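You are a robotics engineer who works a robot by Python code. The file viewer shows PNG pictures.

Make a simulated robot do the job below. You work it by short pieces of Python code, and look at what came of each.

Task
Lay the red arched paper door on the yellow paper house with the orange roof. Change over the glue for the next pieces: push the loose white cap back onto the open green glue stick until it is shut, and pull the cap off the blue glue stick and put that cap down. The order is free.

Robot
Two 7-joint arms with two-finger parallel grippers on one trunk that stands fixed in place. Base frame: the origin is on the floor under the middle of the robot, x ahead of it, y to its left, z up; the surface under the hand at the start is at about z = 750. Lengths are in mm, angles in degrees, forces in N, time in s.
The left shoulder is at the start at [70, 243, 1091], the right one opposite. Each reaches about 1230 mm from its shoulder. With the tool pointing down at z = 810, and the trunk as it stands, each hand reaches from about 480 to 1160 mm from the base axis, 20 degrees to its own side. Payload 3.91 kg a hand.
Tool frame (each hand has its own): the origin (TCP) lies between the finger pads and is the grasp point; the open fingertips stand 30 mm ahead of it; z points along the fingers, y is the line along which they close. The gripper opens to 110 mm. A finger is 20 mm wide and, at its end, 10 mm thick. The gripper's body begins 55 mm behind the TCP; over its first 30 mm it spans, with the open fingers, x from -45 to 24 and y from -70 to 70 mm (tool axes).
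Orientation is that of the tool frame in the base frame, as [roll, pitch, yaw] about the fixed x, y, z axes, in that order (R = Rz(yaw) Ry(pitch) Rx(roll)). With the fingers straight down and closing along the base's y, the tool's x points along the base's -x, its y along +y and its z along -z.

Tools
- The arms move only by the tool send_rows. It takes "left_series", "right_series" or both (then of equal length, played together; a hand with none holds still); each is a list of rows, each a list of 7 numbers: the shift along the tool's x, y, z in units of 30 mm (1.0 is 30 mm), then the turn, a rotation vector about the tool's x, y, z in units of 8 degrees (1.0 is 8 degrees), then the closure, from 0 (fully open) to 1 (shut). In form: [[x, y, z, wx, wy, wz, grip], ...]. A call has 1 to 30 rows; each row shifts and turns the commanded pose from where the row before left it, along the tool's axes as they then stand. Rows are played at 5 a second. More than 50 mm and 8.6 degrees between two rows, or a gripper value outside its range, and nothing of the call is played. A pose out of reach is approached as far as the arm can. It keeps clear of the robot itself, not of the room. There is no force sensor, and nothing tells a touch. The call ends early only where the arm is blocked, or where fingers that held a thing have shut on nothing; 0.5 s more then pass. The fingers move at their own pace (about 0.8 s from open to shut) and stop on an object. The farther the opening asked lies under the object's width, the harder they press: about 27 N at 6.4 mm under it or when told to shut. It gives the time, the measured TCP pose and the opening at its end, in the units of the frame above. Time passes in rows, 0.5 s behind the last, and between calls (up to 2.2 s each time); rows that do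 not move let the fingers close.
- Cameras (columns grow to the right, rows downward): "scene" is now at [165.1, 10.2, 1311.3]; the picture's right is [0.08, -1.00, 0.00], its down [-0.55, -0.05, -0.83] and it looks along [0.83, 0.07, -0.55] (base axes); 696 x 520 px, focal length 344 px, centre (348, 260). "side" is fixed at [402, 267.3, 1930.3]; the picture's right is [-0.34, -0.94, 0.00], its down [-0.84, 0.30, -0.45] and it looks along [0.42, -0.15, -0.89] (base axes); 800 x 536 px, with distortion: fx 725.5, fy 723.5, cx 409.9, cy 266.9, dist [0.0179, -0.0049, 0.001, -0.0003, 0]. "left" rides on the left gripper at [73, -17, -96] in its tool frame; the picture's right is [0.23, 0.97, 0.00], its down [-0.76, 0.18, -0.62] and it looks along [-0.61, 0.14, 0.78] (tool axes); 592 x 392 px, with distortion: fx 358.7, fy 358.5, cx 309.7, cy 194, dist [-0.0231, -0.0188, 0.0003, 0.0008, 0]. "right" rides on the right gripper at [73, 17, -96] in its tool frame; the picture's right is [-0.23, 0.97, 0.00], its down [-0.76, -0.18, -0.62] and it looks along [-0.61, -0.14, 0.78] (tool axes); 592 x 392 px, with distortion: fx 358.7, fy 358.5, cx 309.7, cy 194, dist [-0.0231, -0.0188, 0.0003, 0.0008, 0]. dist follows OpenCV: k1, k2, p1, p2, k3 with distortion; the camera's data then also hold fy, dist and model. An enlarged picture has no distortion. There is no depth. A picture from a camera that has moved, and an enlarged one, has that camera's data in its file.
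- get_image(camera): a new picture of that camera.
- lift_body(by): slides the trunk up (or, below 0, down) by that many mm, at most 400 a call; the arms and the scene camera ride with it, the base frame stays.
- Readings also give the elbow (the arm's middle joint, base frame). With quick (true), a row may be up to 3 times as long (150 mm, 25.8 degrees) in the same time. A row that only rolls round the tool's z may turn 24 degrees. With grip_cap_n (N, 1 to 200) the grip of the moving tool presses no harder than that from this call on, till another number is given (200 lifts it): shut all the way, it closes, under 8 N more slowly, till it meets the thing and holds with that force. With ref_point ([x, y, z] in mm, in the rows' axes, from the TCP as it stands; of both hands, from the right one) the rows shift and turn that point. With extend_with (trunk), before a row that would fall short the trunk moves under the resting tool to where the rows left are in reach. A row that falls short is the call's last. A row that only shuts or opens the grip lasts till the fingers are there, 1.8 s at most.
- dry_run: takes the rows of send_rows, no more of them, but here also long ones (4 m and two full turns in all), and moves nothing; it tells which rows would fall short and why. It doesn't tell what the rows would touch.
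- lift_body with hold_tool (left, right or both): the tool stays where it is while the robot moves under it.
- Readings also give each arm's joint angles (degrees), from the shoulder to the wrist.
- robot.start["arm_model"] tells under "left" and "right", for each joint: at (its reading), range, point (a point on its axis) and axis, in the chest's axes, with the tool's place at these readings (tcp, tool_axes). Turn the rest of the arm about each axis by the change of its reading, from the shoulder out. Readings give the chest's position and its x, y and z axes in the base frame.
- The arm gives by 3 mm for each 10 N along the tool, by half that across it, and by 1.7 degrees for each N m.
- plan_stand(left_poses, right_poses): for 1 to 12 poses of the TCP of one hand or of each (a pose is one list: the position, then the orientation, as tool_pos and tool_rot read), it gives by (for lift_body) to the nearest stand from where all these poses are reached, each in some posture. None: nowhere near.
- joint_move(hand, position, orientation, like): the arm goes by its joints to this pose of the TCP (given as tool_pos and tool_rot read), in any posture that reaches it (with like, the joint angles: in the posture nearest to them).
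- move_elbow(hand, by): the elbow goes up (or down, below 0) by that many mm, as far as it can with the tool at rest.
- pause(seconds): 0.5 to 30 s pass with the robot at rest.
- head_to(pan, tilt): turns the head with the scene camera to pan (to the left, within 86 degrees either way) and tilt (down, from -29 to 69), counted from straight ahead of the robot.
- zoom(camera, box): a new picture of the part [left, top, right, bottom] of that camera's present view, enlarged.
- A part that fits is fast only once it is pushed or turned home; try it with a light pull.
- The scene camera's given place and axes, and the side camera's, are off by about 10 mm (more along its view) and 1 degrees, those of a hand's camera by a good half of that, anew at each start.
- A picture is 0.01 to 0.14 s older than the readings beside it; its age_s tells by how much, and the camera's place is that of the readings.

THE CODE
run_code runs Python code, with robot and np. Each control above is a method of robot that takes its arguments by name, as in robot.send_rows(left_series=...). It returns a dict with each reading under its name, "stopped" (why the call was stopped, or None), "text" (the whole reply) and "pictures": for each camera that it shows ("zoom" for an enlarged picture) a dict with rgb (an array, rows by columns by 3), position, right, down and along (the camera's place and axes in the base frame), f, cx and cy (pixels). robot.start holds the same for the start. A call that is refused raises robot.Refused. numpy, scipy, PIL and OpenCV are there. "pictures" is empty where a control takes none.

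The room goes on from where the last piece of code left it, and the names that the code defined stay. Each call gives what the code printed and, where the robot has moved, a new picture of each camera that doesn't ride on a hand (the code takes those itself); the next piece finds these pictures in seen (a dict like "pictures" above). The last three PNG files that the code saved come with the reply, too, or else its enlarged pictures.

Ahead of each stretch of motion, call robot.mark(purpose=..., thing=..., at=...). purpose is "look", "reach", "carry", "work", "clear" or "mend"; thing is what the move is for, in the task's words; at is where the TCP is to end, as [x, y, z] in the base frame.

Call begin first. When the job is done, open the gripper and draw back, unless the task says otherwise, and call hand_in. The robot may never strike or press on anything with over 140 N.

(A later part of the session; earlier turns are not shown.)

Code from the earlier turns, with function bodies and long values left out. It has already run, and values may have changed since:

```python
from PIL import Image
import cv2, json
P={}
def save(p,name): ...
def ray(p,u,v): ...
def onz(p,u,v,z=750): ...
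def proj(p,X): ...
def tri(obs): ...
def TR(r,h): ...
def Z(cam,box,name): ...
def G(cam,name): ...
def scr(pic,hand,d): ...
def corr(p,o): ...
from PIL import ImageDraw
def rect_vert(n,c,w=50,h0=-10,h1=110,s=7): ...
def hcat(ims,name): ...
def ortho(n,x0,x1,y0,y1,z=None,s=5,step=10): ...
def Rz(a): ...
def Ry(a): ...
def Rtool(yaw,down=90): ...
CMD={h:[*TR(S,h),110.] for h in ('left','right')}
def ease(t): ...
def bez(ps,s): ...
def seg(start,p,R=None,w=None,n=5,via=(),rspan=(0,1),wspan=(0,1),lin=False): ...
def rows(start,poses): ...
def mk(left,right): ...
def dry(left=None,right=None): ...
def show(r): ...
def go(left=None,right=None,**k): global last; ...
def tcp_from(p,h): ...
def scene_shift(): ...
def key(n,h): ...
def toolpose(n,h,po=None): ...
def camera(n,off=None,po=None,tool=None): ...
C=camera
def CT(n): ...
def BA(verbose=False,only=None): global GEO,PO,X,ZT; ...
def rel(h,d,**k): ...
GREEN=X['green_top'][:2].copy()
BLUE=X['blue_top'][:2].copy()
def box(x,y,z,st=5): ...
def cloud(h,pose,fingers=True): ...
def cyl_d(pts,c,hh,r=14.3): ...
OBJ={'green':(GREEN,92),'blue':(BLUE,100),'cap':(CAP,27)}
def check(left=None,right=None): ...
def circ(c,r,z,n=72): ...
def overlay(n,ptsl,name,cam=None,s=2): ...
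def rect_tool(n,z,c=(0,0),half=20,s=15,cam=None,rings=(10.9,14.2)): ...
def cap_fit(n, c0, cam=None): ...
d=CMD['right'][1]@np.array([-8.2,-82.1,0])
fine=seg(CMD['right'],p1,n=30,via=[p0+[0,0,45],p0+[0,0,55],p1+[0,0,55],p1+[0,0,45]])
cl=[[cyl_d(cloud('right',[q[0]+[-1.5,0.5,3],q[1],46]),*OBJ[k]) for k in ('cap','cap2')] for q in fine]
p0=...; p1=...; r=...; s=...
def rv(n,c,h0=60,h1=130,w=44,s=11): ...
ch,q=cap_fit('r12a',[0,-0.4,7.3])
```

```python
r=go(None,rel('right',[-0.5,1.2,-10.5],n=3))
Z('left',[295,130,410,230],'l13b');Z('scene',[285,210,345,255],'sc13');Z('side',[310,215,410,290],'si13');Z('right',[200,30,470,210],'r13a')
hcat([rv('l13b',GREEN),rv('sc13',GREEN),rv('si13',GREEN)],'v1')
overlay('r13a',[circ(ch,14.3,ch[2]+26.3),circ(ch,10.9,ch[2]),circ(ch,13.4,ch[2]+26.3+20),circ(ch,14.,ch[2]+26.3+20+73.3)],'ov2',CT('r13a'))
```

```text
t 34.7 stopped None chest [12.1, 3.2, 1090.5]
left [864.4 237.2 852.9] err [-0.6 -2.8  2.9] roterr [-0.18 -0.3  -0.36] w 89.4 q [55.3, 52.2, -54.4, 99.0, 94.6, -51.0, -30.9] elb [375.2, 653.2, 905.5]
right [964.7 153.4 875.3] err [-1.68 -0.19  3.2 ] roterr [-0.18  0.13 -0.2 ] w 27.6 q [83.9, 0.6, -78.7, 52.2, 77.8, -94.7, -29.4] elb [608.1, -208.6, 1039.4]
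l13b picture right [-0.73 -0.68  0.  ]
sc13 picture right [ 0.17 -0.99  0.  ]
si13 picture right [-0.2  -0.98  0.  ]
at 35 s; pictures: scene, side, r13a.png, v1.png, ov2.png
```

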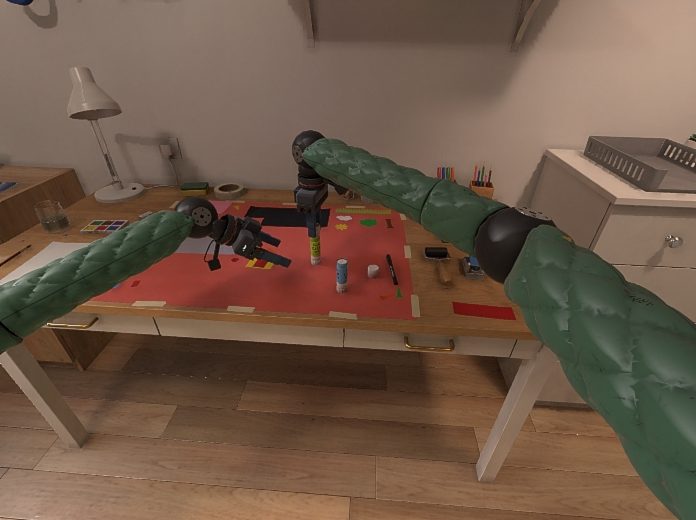

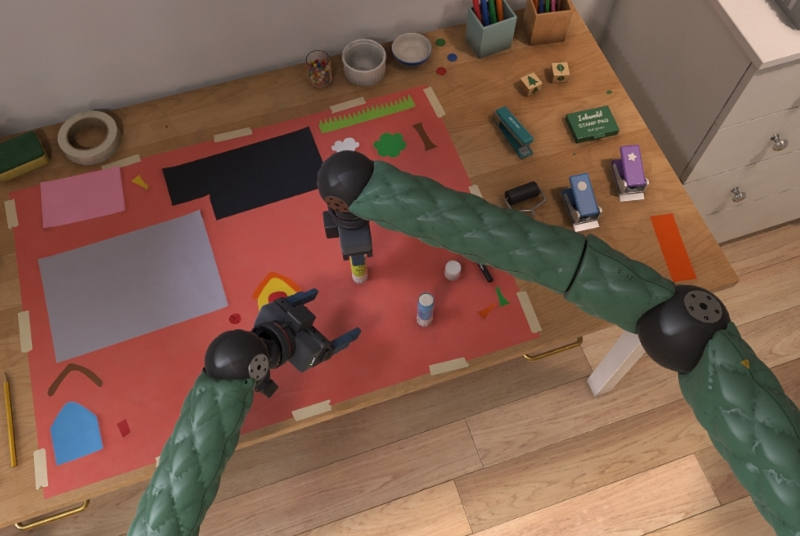

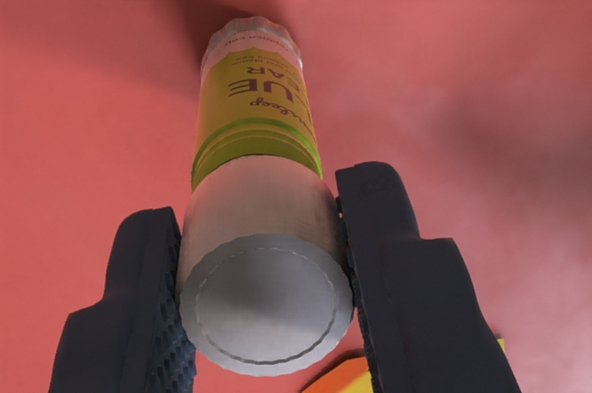

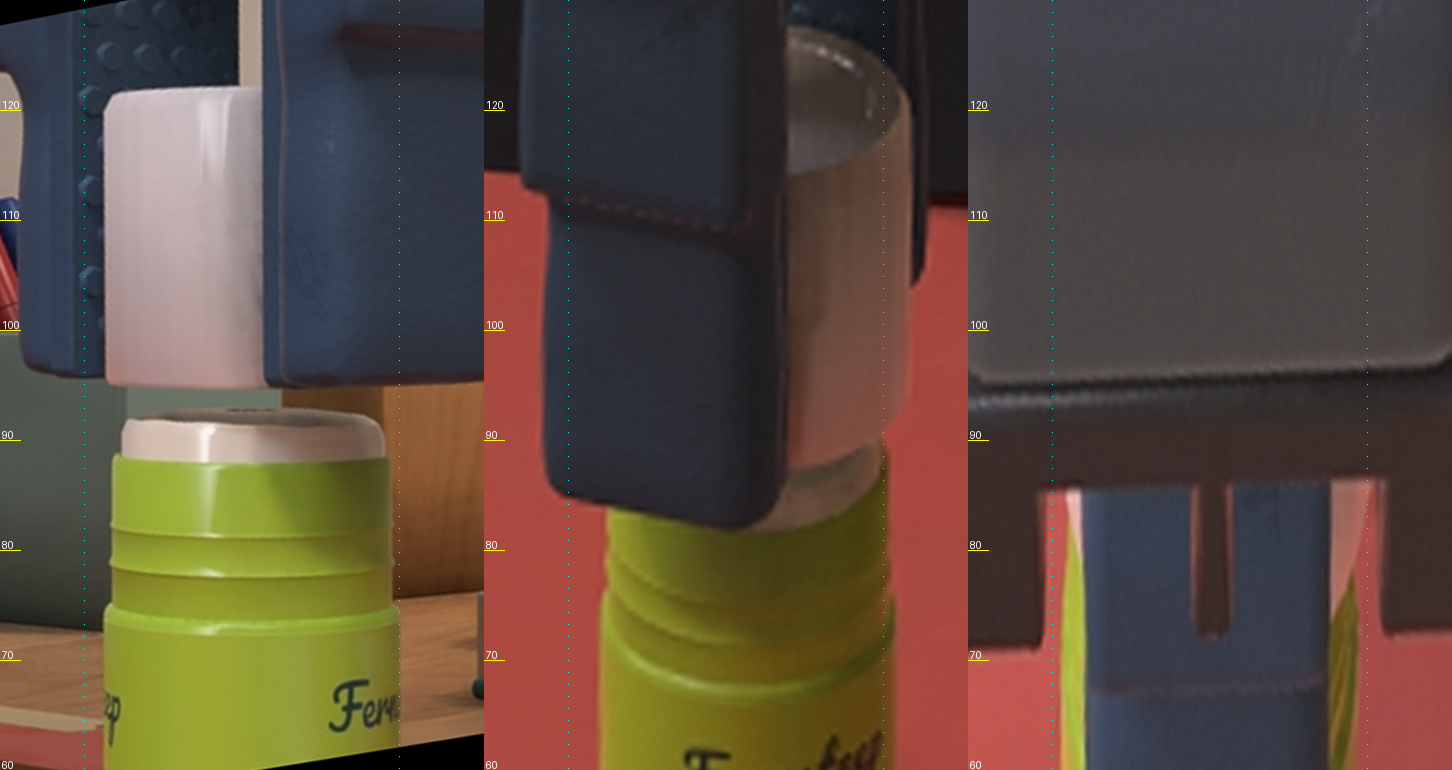

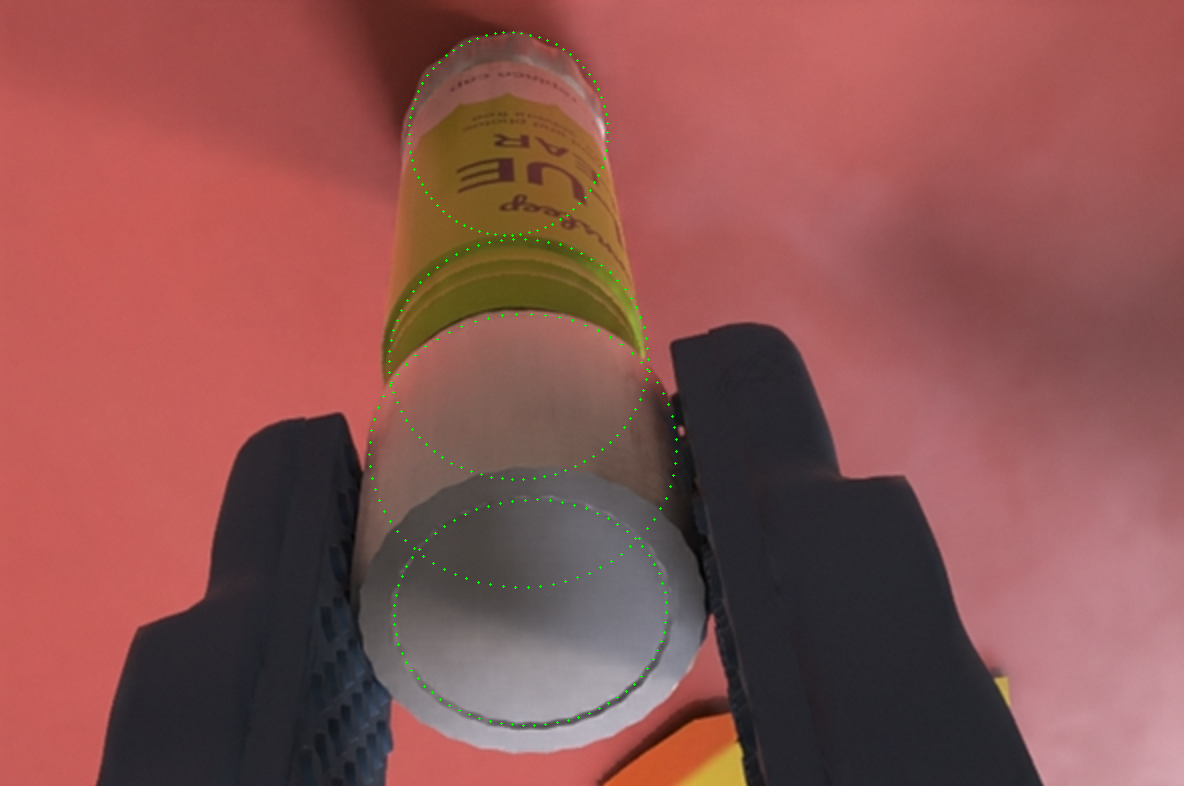

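```python
p0=CMD['right'][0].copy();Rr=CMD['right'][1]
r=go(None,[[p0+[0.7,0.5,-2],Rr,14],[p0+[0.75,0.5,-5.2],Rr,14]])
def look(i,gap):
    Z('left',[295,120,410,220],f'l{i}b');Z('scene',[285,215,345,260],f'sc{i}');Z('right',[200,30,470,210],f'r{i}a')
    hcat([rv(f'l{i}b',GREEN),rv(f'sc{i}',GREEN)],'v1')
    overlay(f'r{i}a',[circ(ch,14.3,ch[2]+26.3),circ(ch,10.9,ch[2]),circ(ch,13.4,ch[2]+26.3+gap),circ(ch,14.,ch[2]+26.3+gap+73.3)],'ov2',CT(f'r{i}a'))
look(14,15)
```

```text
t 35.6 stopped None chest [12.0, 3.2, 1090.5]
left [864.4 237.3 853. ] err [-0.6 -2.7  3. ] roterr [-0.18 -0.3  -0.36] w 89.4 q [55.3, 52.2, -54.4, 99.0, 94.6, -51.0, -30.9] elb [375.2, 653.2, 905.5]
right [965.6 153.6 869.3] err [-1.53 -0.49  2.4 ] roterr [-0.06  0.21 -0.  ] w 27.6 q [83.6, 0.3, -78.7, 51.8, 77.6, -94.5, -29.6] elb [607.5, -209.5, 1040.1]
l14b picture right [-0.73 -0.68  0.  ]
sc14 picture right [ 0.17 -0.99  0.  ]
at 36 s; pictures: scene, side, r14a.png, v1.png, ov2.png
```

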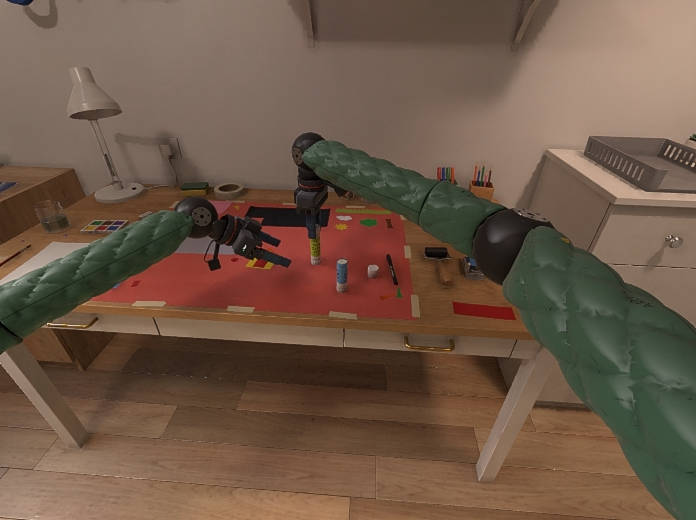

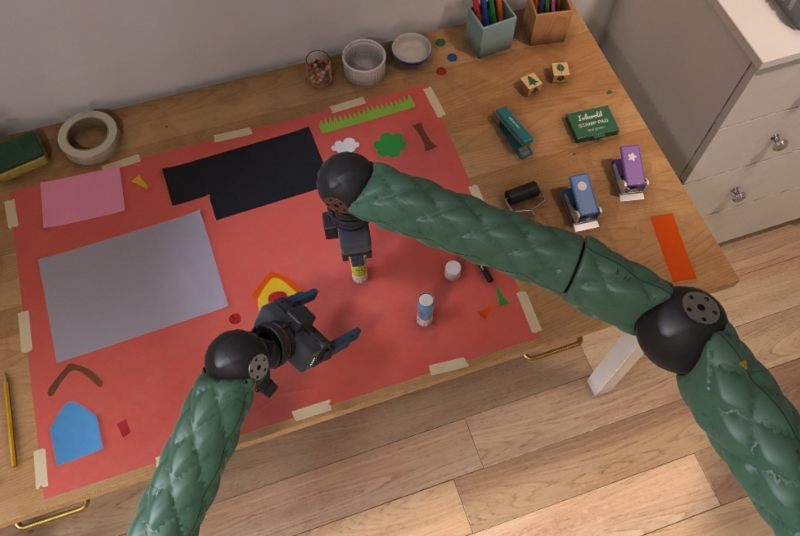

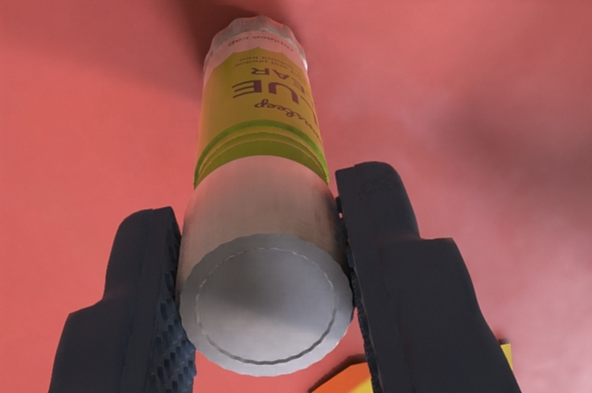

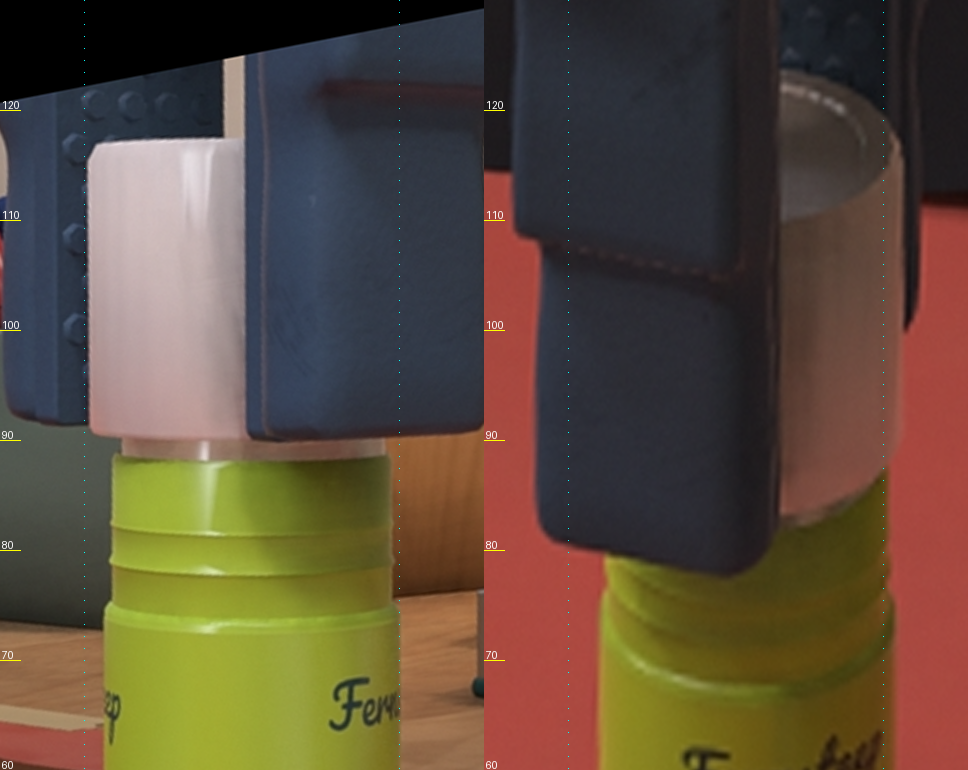

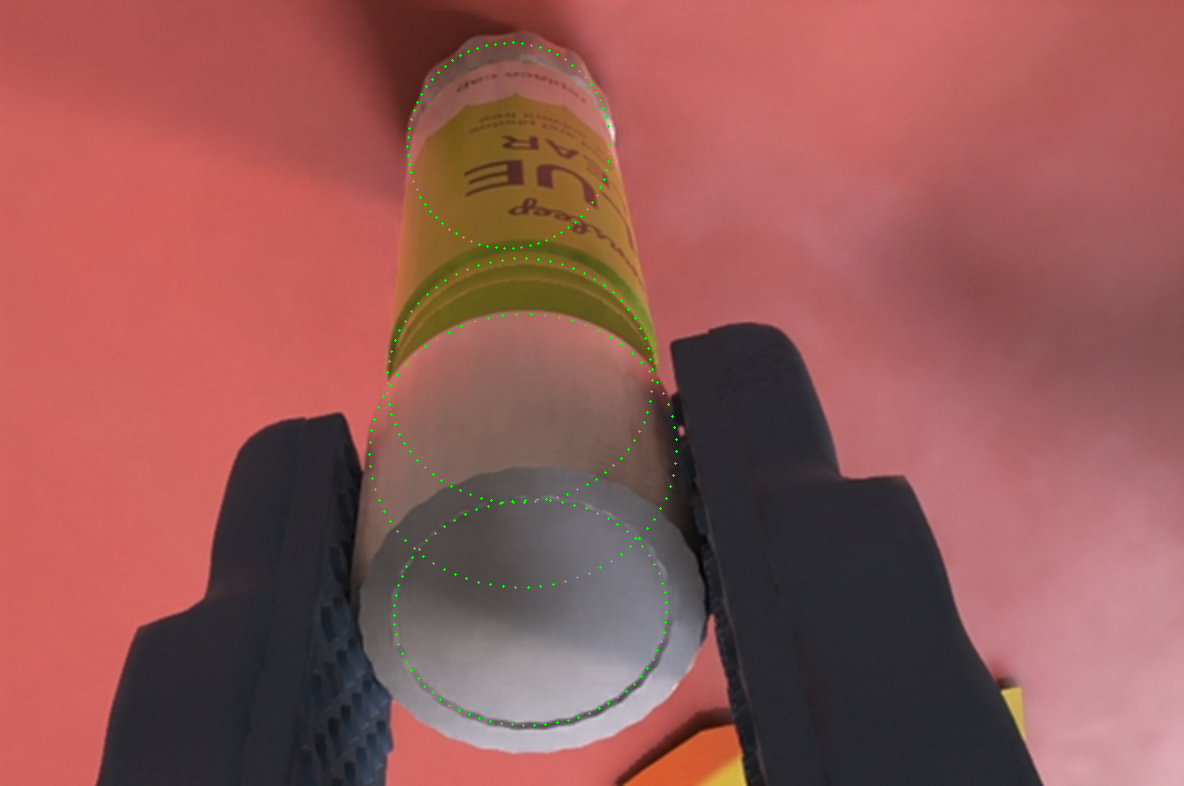

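```python
robot.mark(purpose='work',thing='loose white cap onto the green glue stick',at=[965.6,153.4,853.5])
p0=CMD['right'][0].copy();HOME=p0+[-0.1,-0.25,-16.0]
r=go(None,[[p0+[-0.1,-0.25,-dz],Rr,14] for dz in (1.5,4,7,10)])
if r['right_tool_pos'][2]<863.5:
    r=go(None,[[p0+[-0.1,-0.25,-dz],Rr,14] for dz in (13,16,18.5,21,23,23)])
look(15,0)
```

```text
t 36.8 stopped None chest [12.0, 3.2, 1090.5]
left [864.3 237.3 853. ] err [-0.7 -2.7  3. ] roterr [-0.18 -0.3  -0.36] w 89.4 q [55.3, 52.2, -54.4, 99.0, 94.6, -51.0, -30.9] elb [375.2, 653.2, 905.5]
right [966.9 154.4 858.3] err [-0.13  0.56  1.4 ] roterr [-0.1   0.02 -0.1 ] w 27.6 q [83.0, 0.4, -78.8, 51.8, 77.2, -94.0, -29.7] elb [607.5, -206.7, 1032.6]
t 38.0 stopped None chest [10.2, 4.2, 1090.2]
left [863.9 237.2 853.3] err [-1.1 -2.8  3.3] roterr [-0.24 -0.4  -0.38] w 89.4 q [55.3, 52.1, -54.4, 98.8, 94.7, -51.0, -31.1] elb [380.0, 646.6, 907.9]
right [966.2 154.  855.5] err [-0.83  0.16 11.6 ] roterr [-0.13 -0.18 -0.2 ] w 27.6 q [82.6, 0.2, -78.8, 51.4, 76.8, -93.5, -29.9] elb [610.6, -207.9, 1025.9]
l15b picture right [-0.73 -0.68  0.  ]
sc15 picture right [ 0.17 -0.99  0.  ]
at 38 s; pictures: scene, side, r15a.png, v1.png, ov2.png
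```

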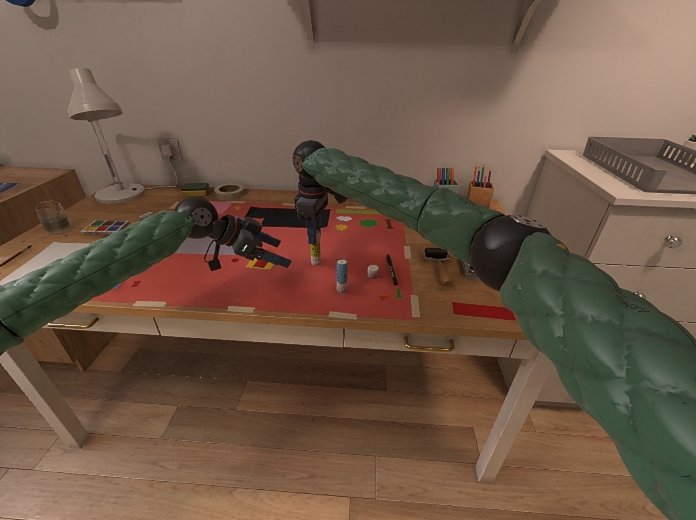

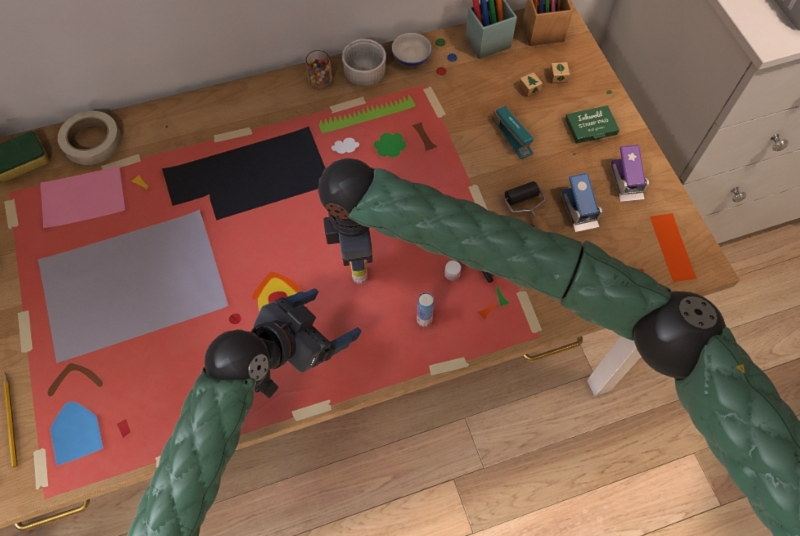

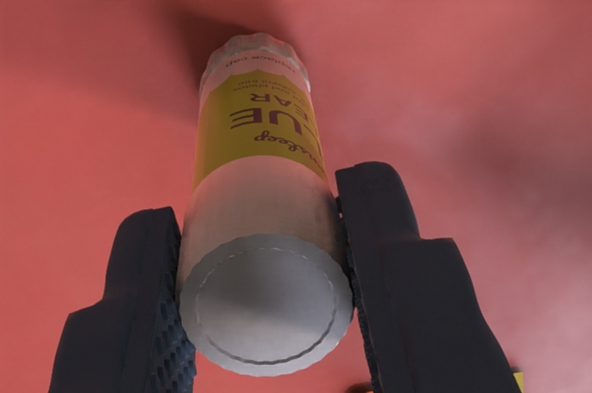

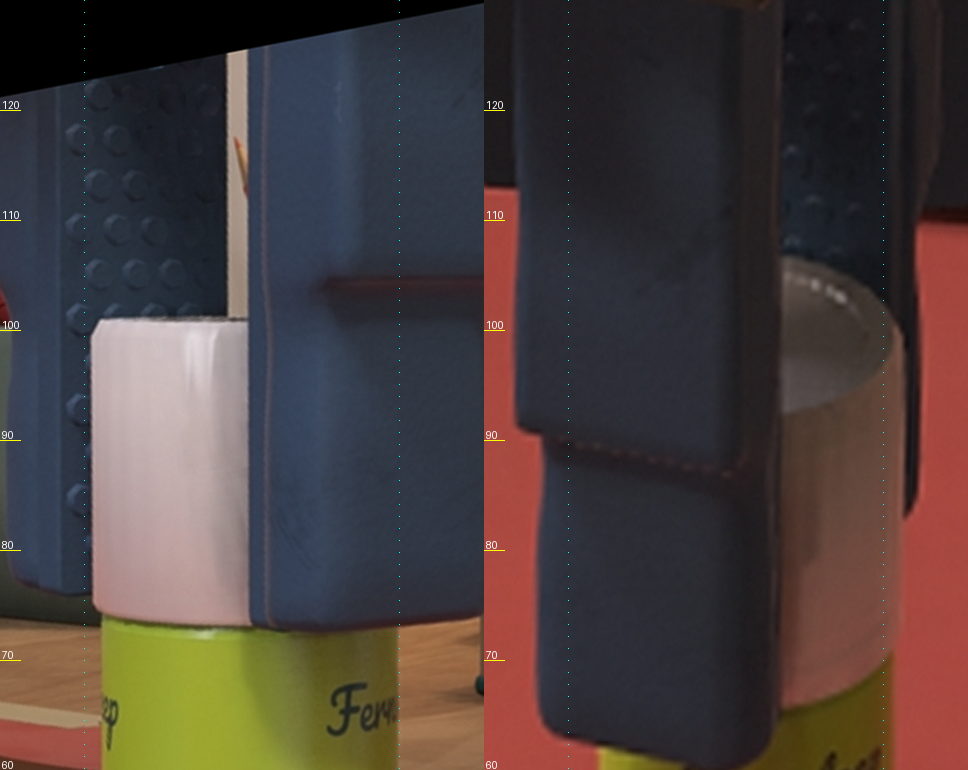

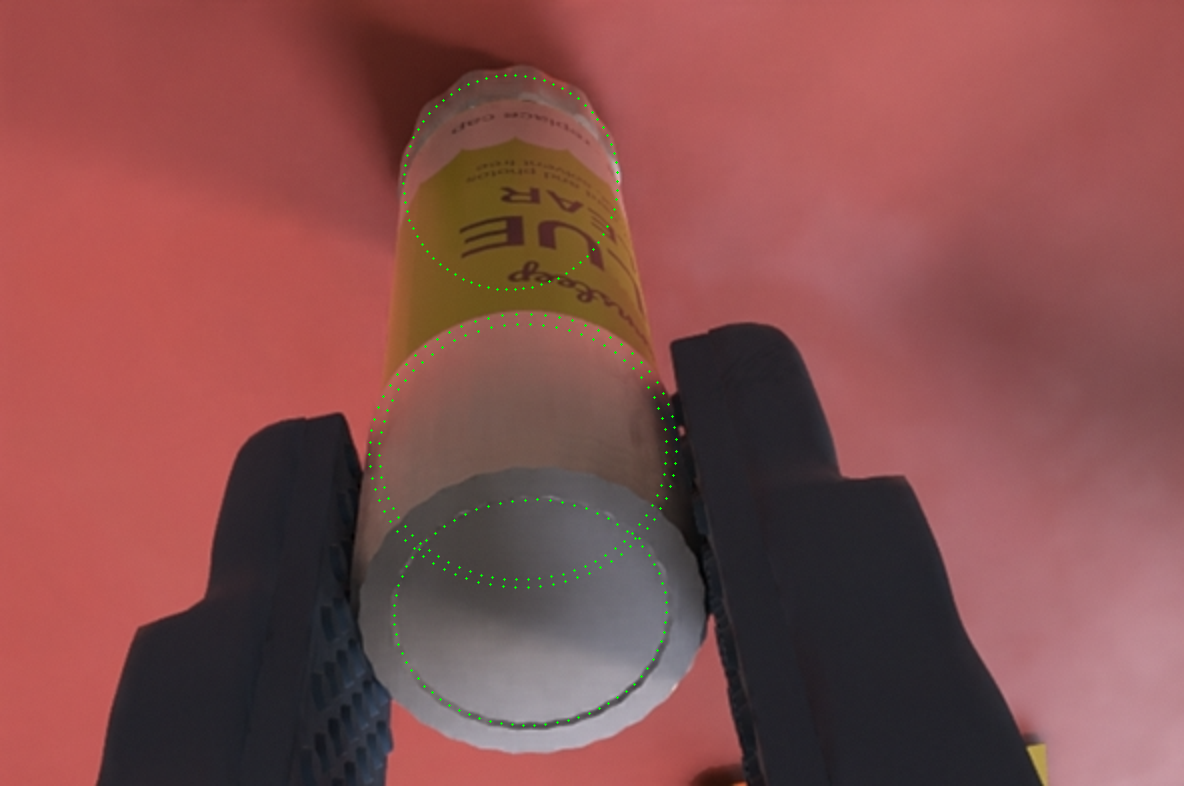

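```python
Z('left',[250,25,490,205],'l15w')
robot.mark(purpose='work',thing='white cap on the green glue stick (light pull)',at=[966.,153.5,859.])
r=go(None,seg(CMD['right'],HOME+[0,0,5.5],n=4))
Z('left',[250,25,490,205],'l16w');Z('left',[295,120,410,220],'l16b');Z('right',[200,30,470,210],'r16a')
hcat([rv('l15w',GREEN,-10,110,44,7),rv('l16w',GREEN,-10,110,44,7),rv('l16b',GREEN)],'v1')
hcat([Image.fromarray(np.asarray(P[n]['rgb']).astype(np.uint8)) for n in ('r15a','r16a')],'v2')
```

```text
t 39.1 stopped None chest [13.6, 4.0, 1090.6]
left [864.3 237.5 853.2] err [-0.7 -2.5  3.2] roterr [-0.27 -0.34 -0.46] w 89.4 q [55.3, 52.2, -54.4, 99.0, 94.6, -50.9, -30.9] elb [372.3, 653.3, 909.1]
right [965.2 154.2 858.3] err [-1.83  0.36  1.9 ] roterr [-0.16  0.23 -0.  ] w 27.5 q [83.3, 0.4, -79.6, 51.8, 78.0, -93.5, -29.5] elb [609.1, -210.7, 1035.5]
l15w picture right [-0.73 -0.68  0.  ]
l16w picture right [-0.73 -0.68  0.  ]
l16b picture right [-0.73 -0.68  0.  ]
at 39 s; pictures: scene, side, r16a.png, v1.png, v2.png
```

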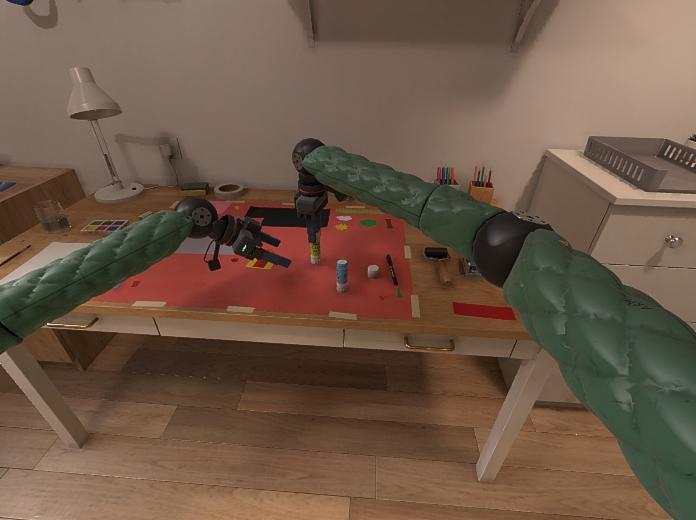

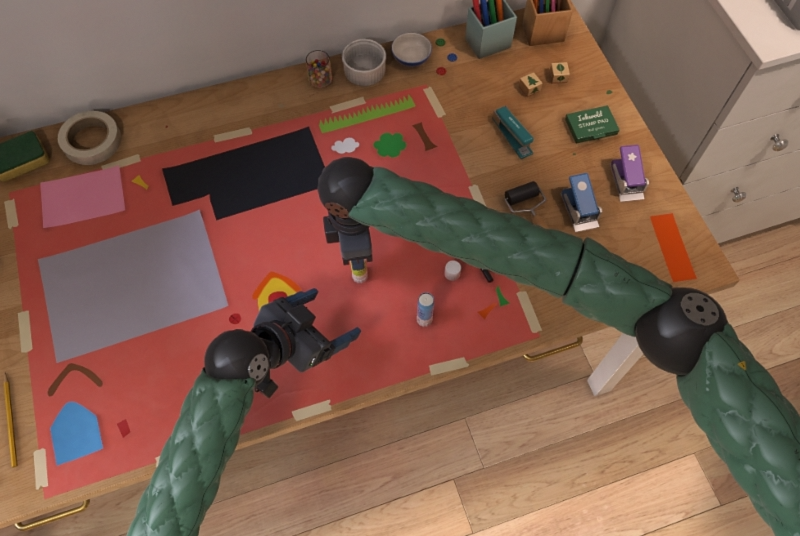

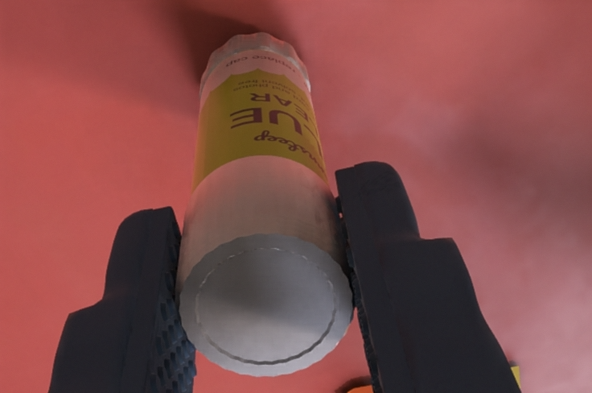

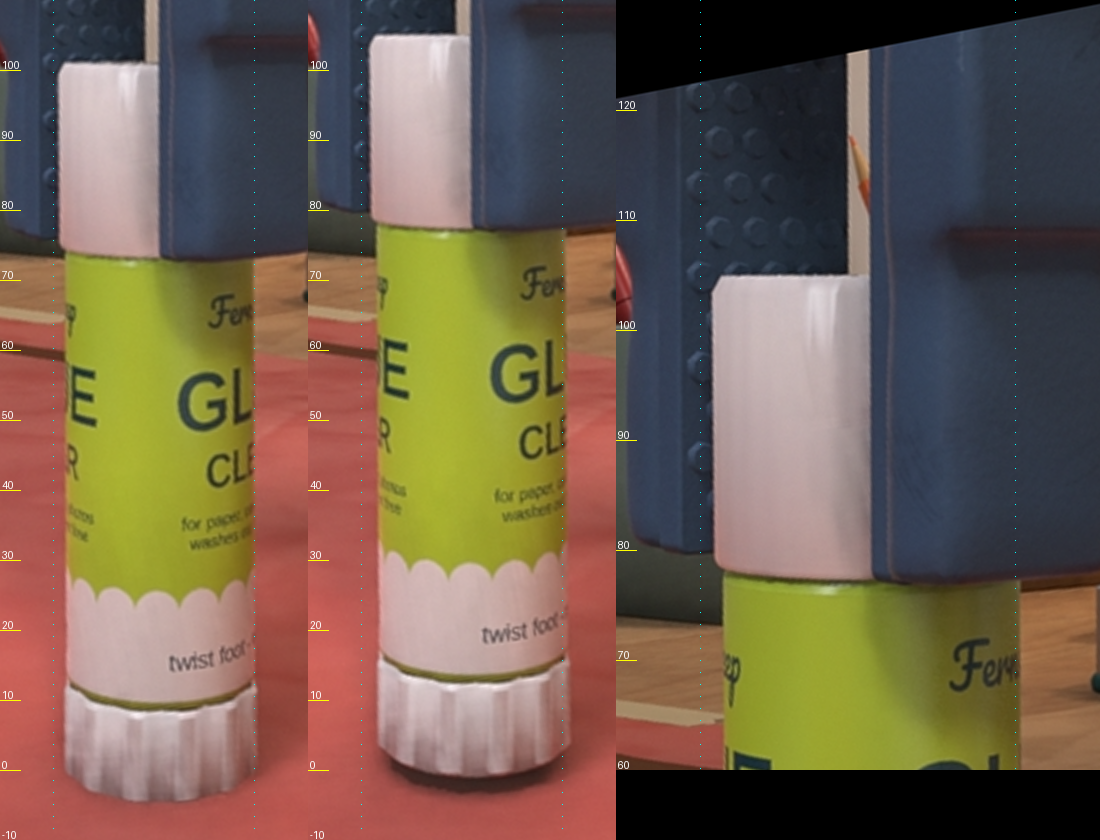

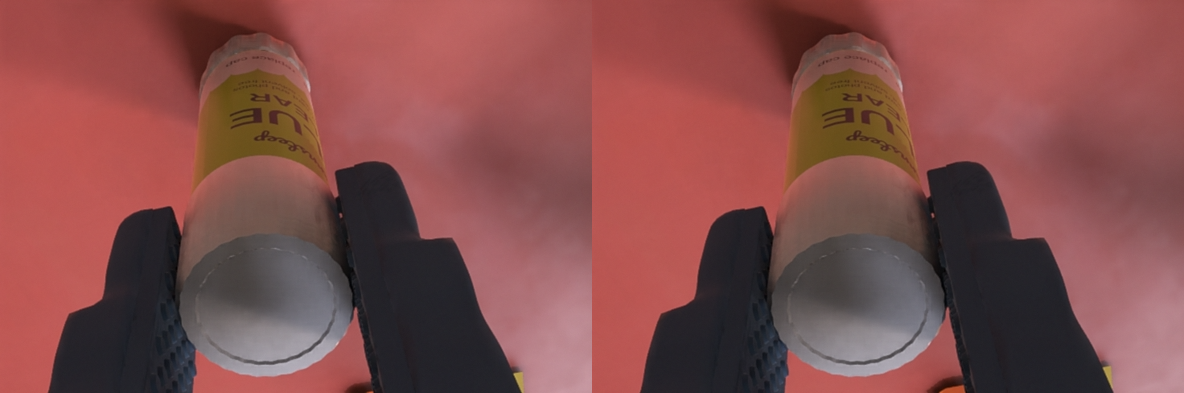

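```python
hcat([rv('l7a',BLUE,-10,110,44,8),rv('l15w',GREEN,-10,110,44,8)],'v1')
```

```text
l7a picture right [-0.99 -0.1   0.  ]
l15w picture right [-0.73 -0.68  0.  ]
at 39 s; pictures: v1.png
```

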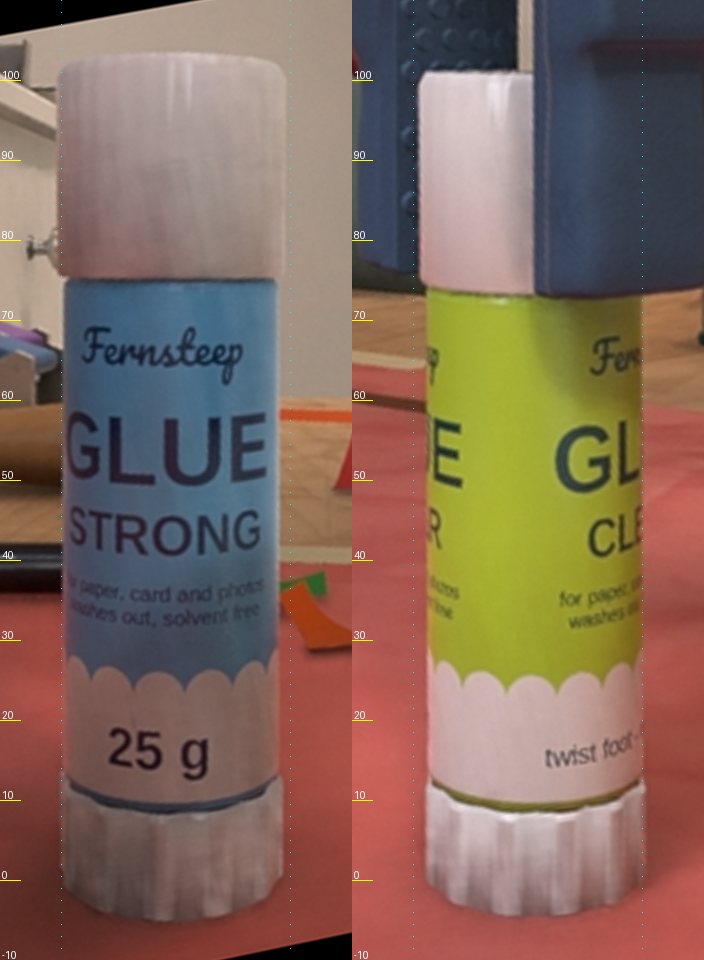

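```python
robot.mark(purpose='clear',thing='green glue stick',at=[930.,30.,960.])
s=seg(CMD['right'],HOME+[0,0,-0.2],n=3);s+=[s[-1]];s+=seg(s[-1],s[-1][0],w=56,n=3);s+=[s[-1]]
n0=len(s);q0=s[-1][0]
s+=seg(s[-1],[930,30,957],Rtool(60),w=110,n=9,via=[q0+[0,0,100]],rspan=(.3,1))
Ls=[CMD['left']]*n0+seg(CMD['left'],[820,310,925],w=110,n=9)
OBJ.pop('cap');OBJ['green']=(GREEN,100)
check(Ls[n0:],s[n0:])
r=go(Ls,s)
Z('side',[230,210,500,380],'f1');Z('scene',[230,215,410,315],'f2');Z('side',[230,255,330,335],'f3')
```

```text
{'hands': (69, 0), 'L-table': (78, 0), 'L-green': (85, 0), 'L-blue': (110, 0), 'L-cap2': (214, 0), 'R-table': (81, 0), 'R-green': (16, 0), 'R-blue': (86, 5), 'R-cap2': (151, 0)}
left_series [ 6. 10. 14. 17. 18. 17. 14. 10.  6.] [0. 0. 0. 0. 0. 0. 0. 0. 0.]
right_series [ 4. 18. 24. 28. 30. 28. 24. 18. 10.] [0.  0.  0.3 2.2 3.7 4.4 4.3 3.3 1.7]
t 42.9 stopped None chest [11.7, 3.9, 1089.6]
left [818.6 309.3 928.1] err [-1.4 -0.7  3.1] roterr [-0.03 -0.15 -0.04] w 108.0 q [56.2, 61.0, -50.3, 104.5, 101.2, -54.6, -31.2] elb [323.4, 699.9, 953.2]
right [928.5  30.3 958.9] err [-1.5  0.3  1.9] roterr [-0.27 -0.07 -0.1 ] w 109.6 q [85.7, 15.1, -74.6, 70.9, 80.7, -101.6, -5.7] elb [601.5, -346.3, 1062.0]
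at 43 s; pictures: scene, side, f1.png, f2.png, f3.png
```

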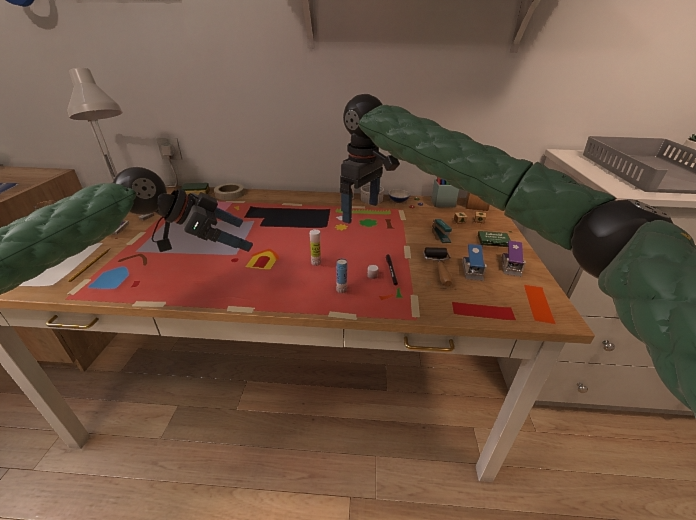

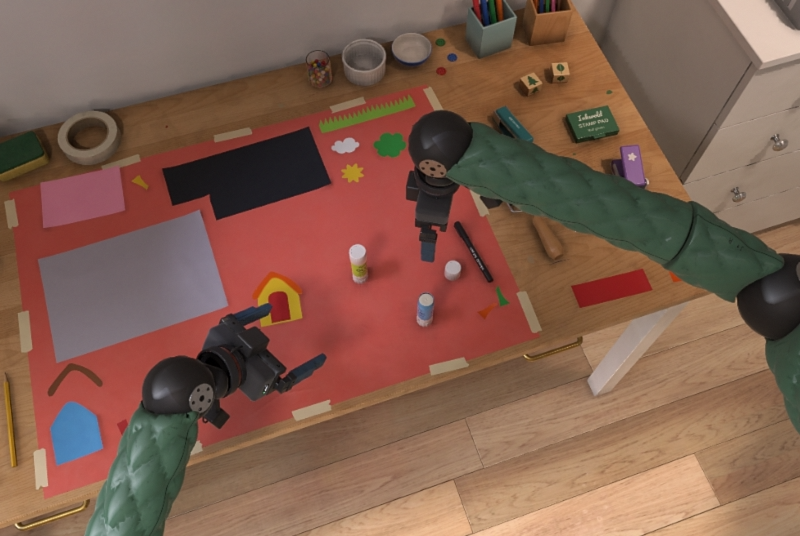

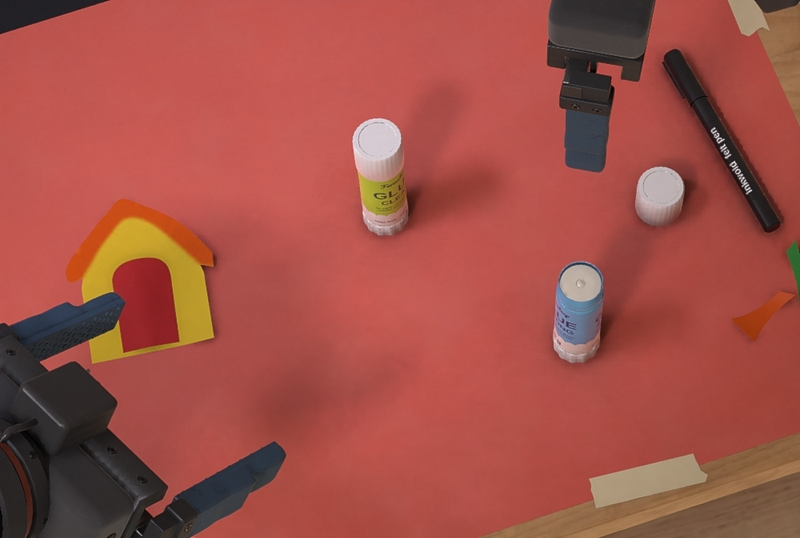

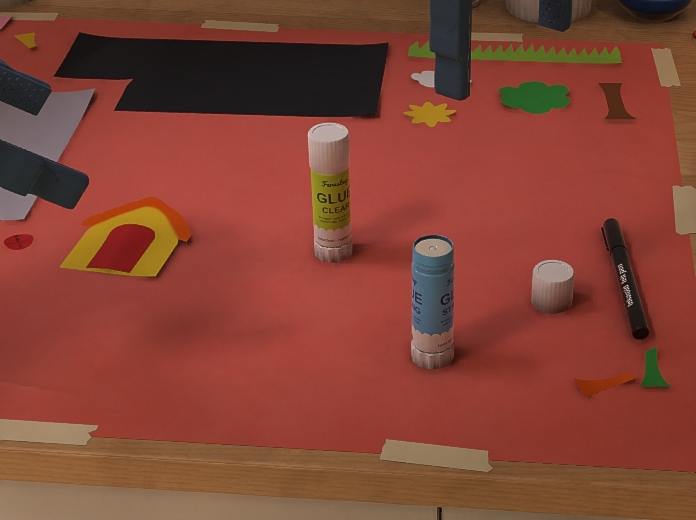

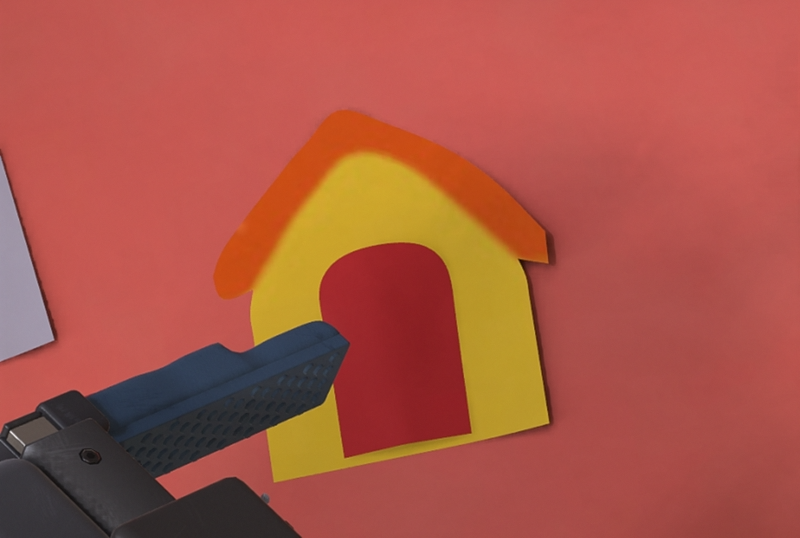

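Request:
hand_in()

```text
Handed in.
```

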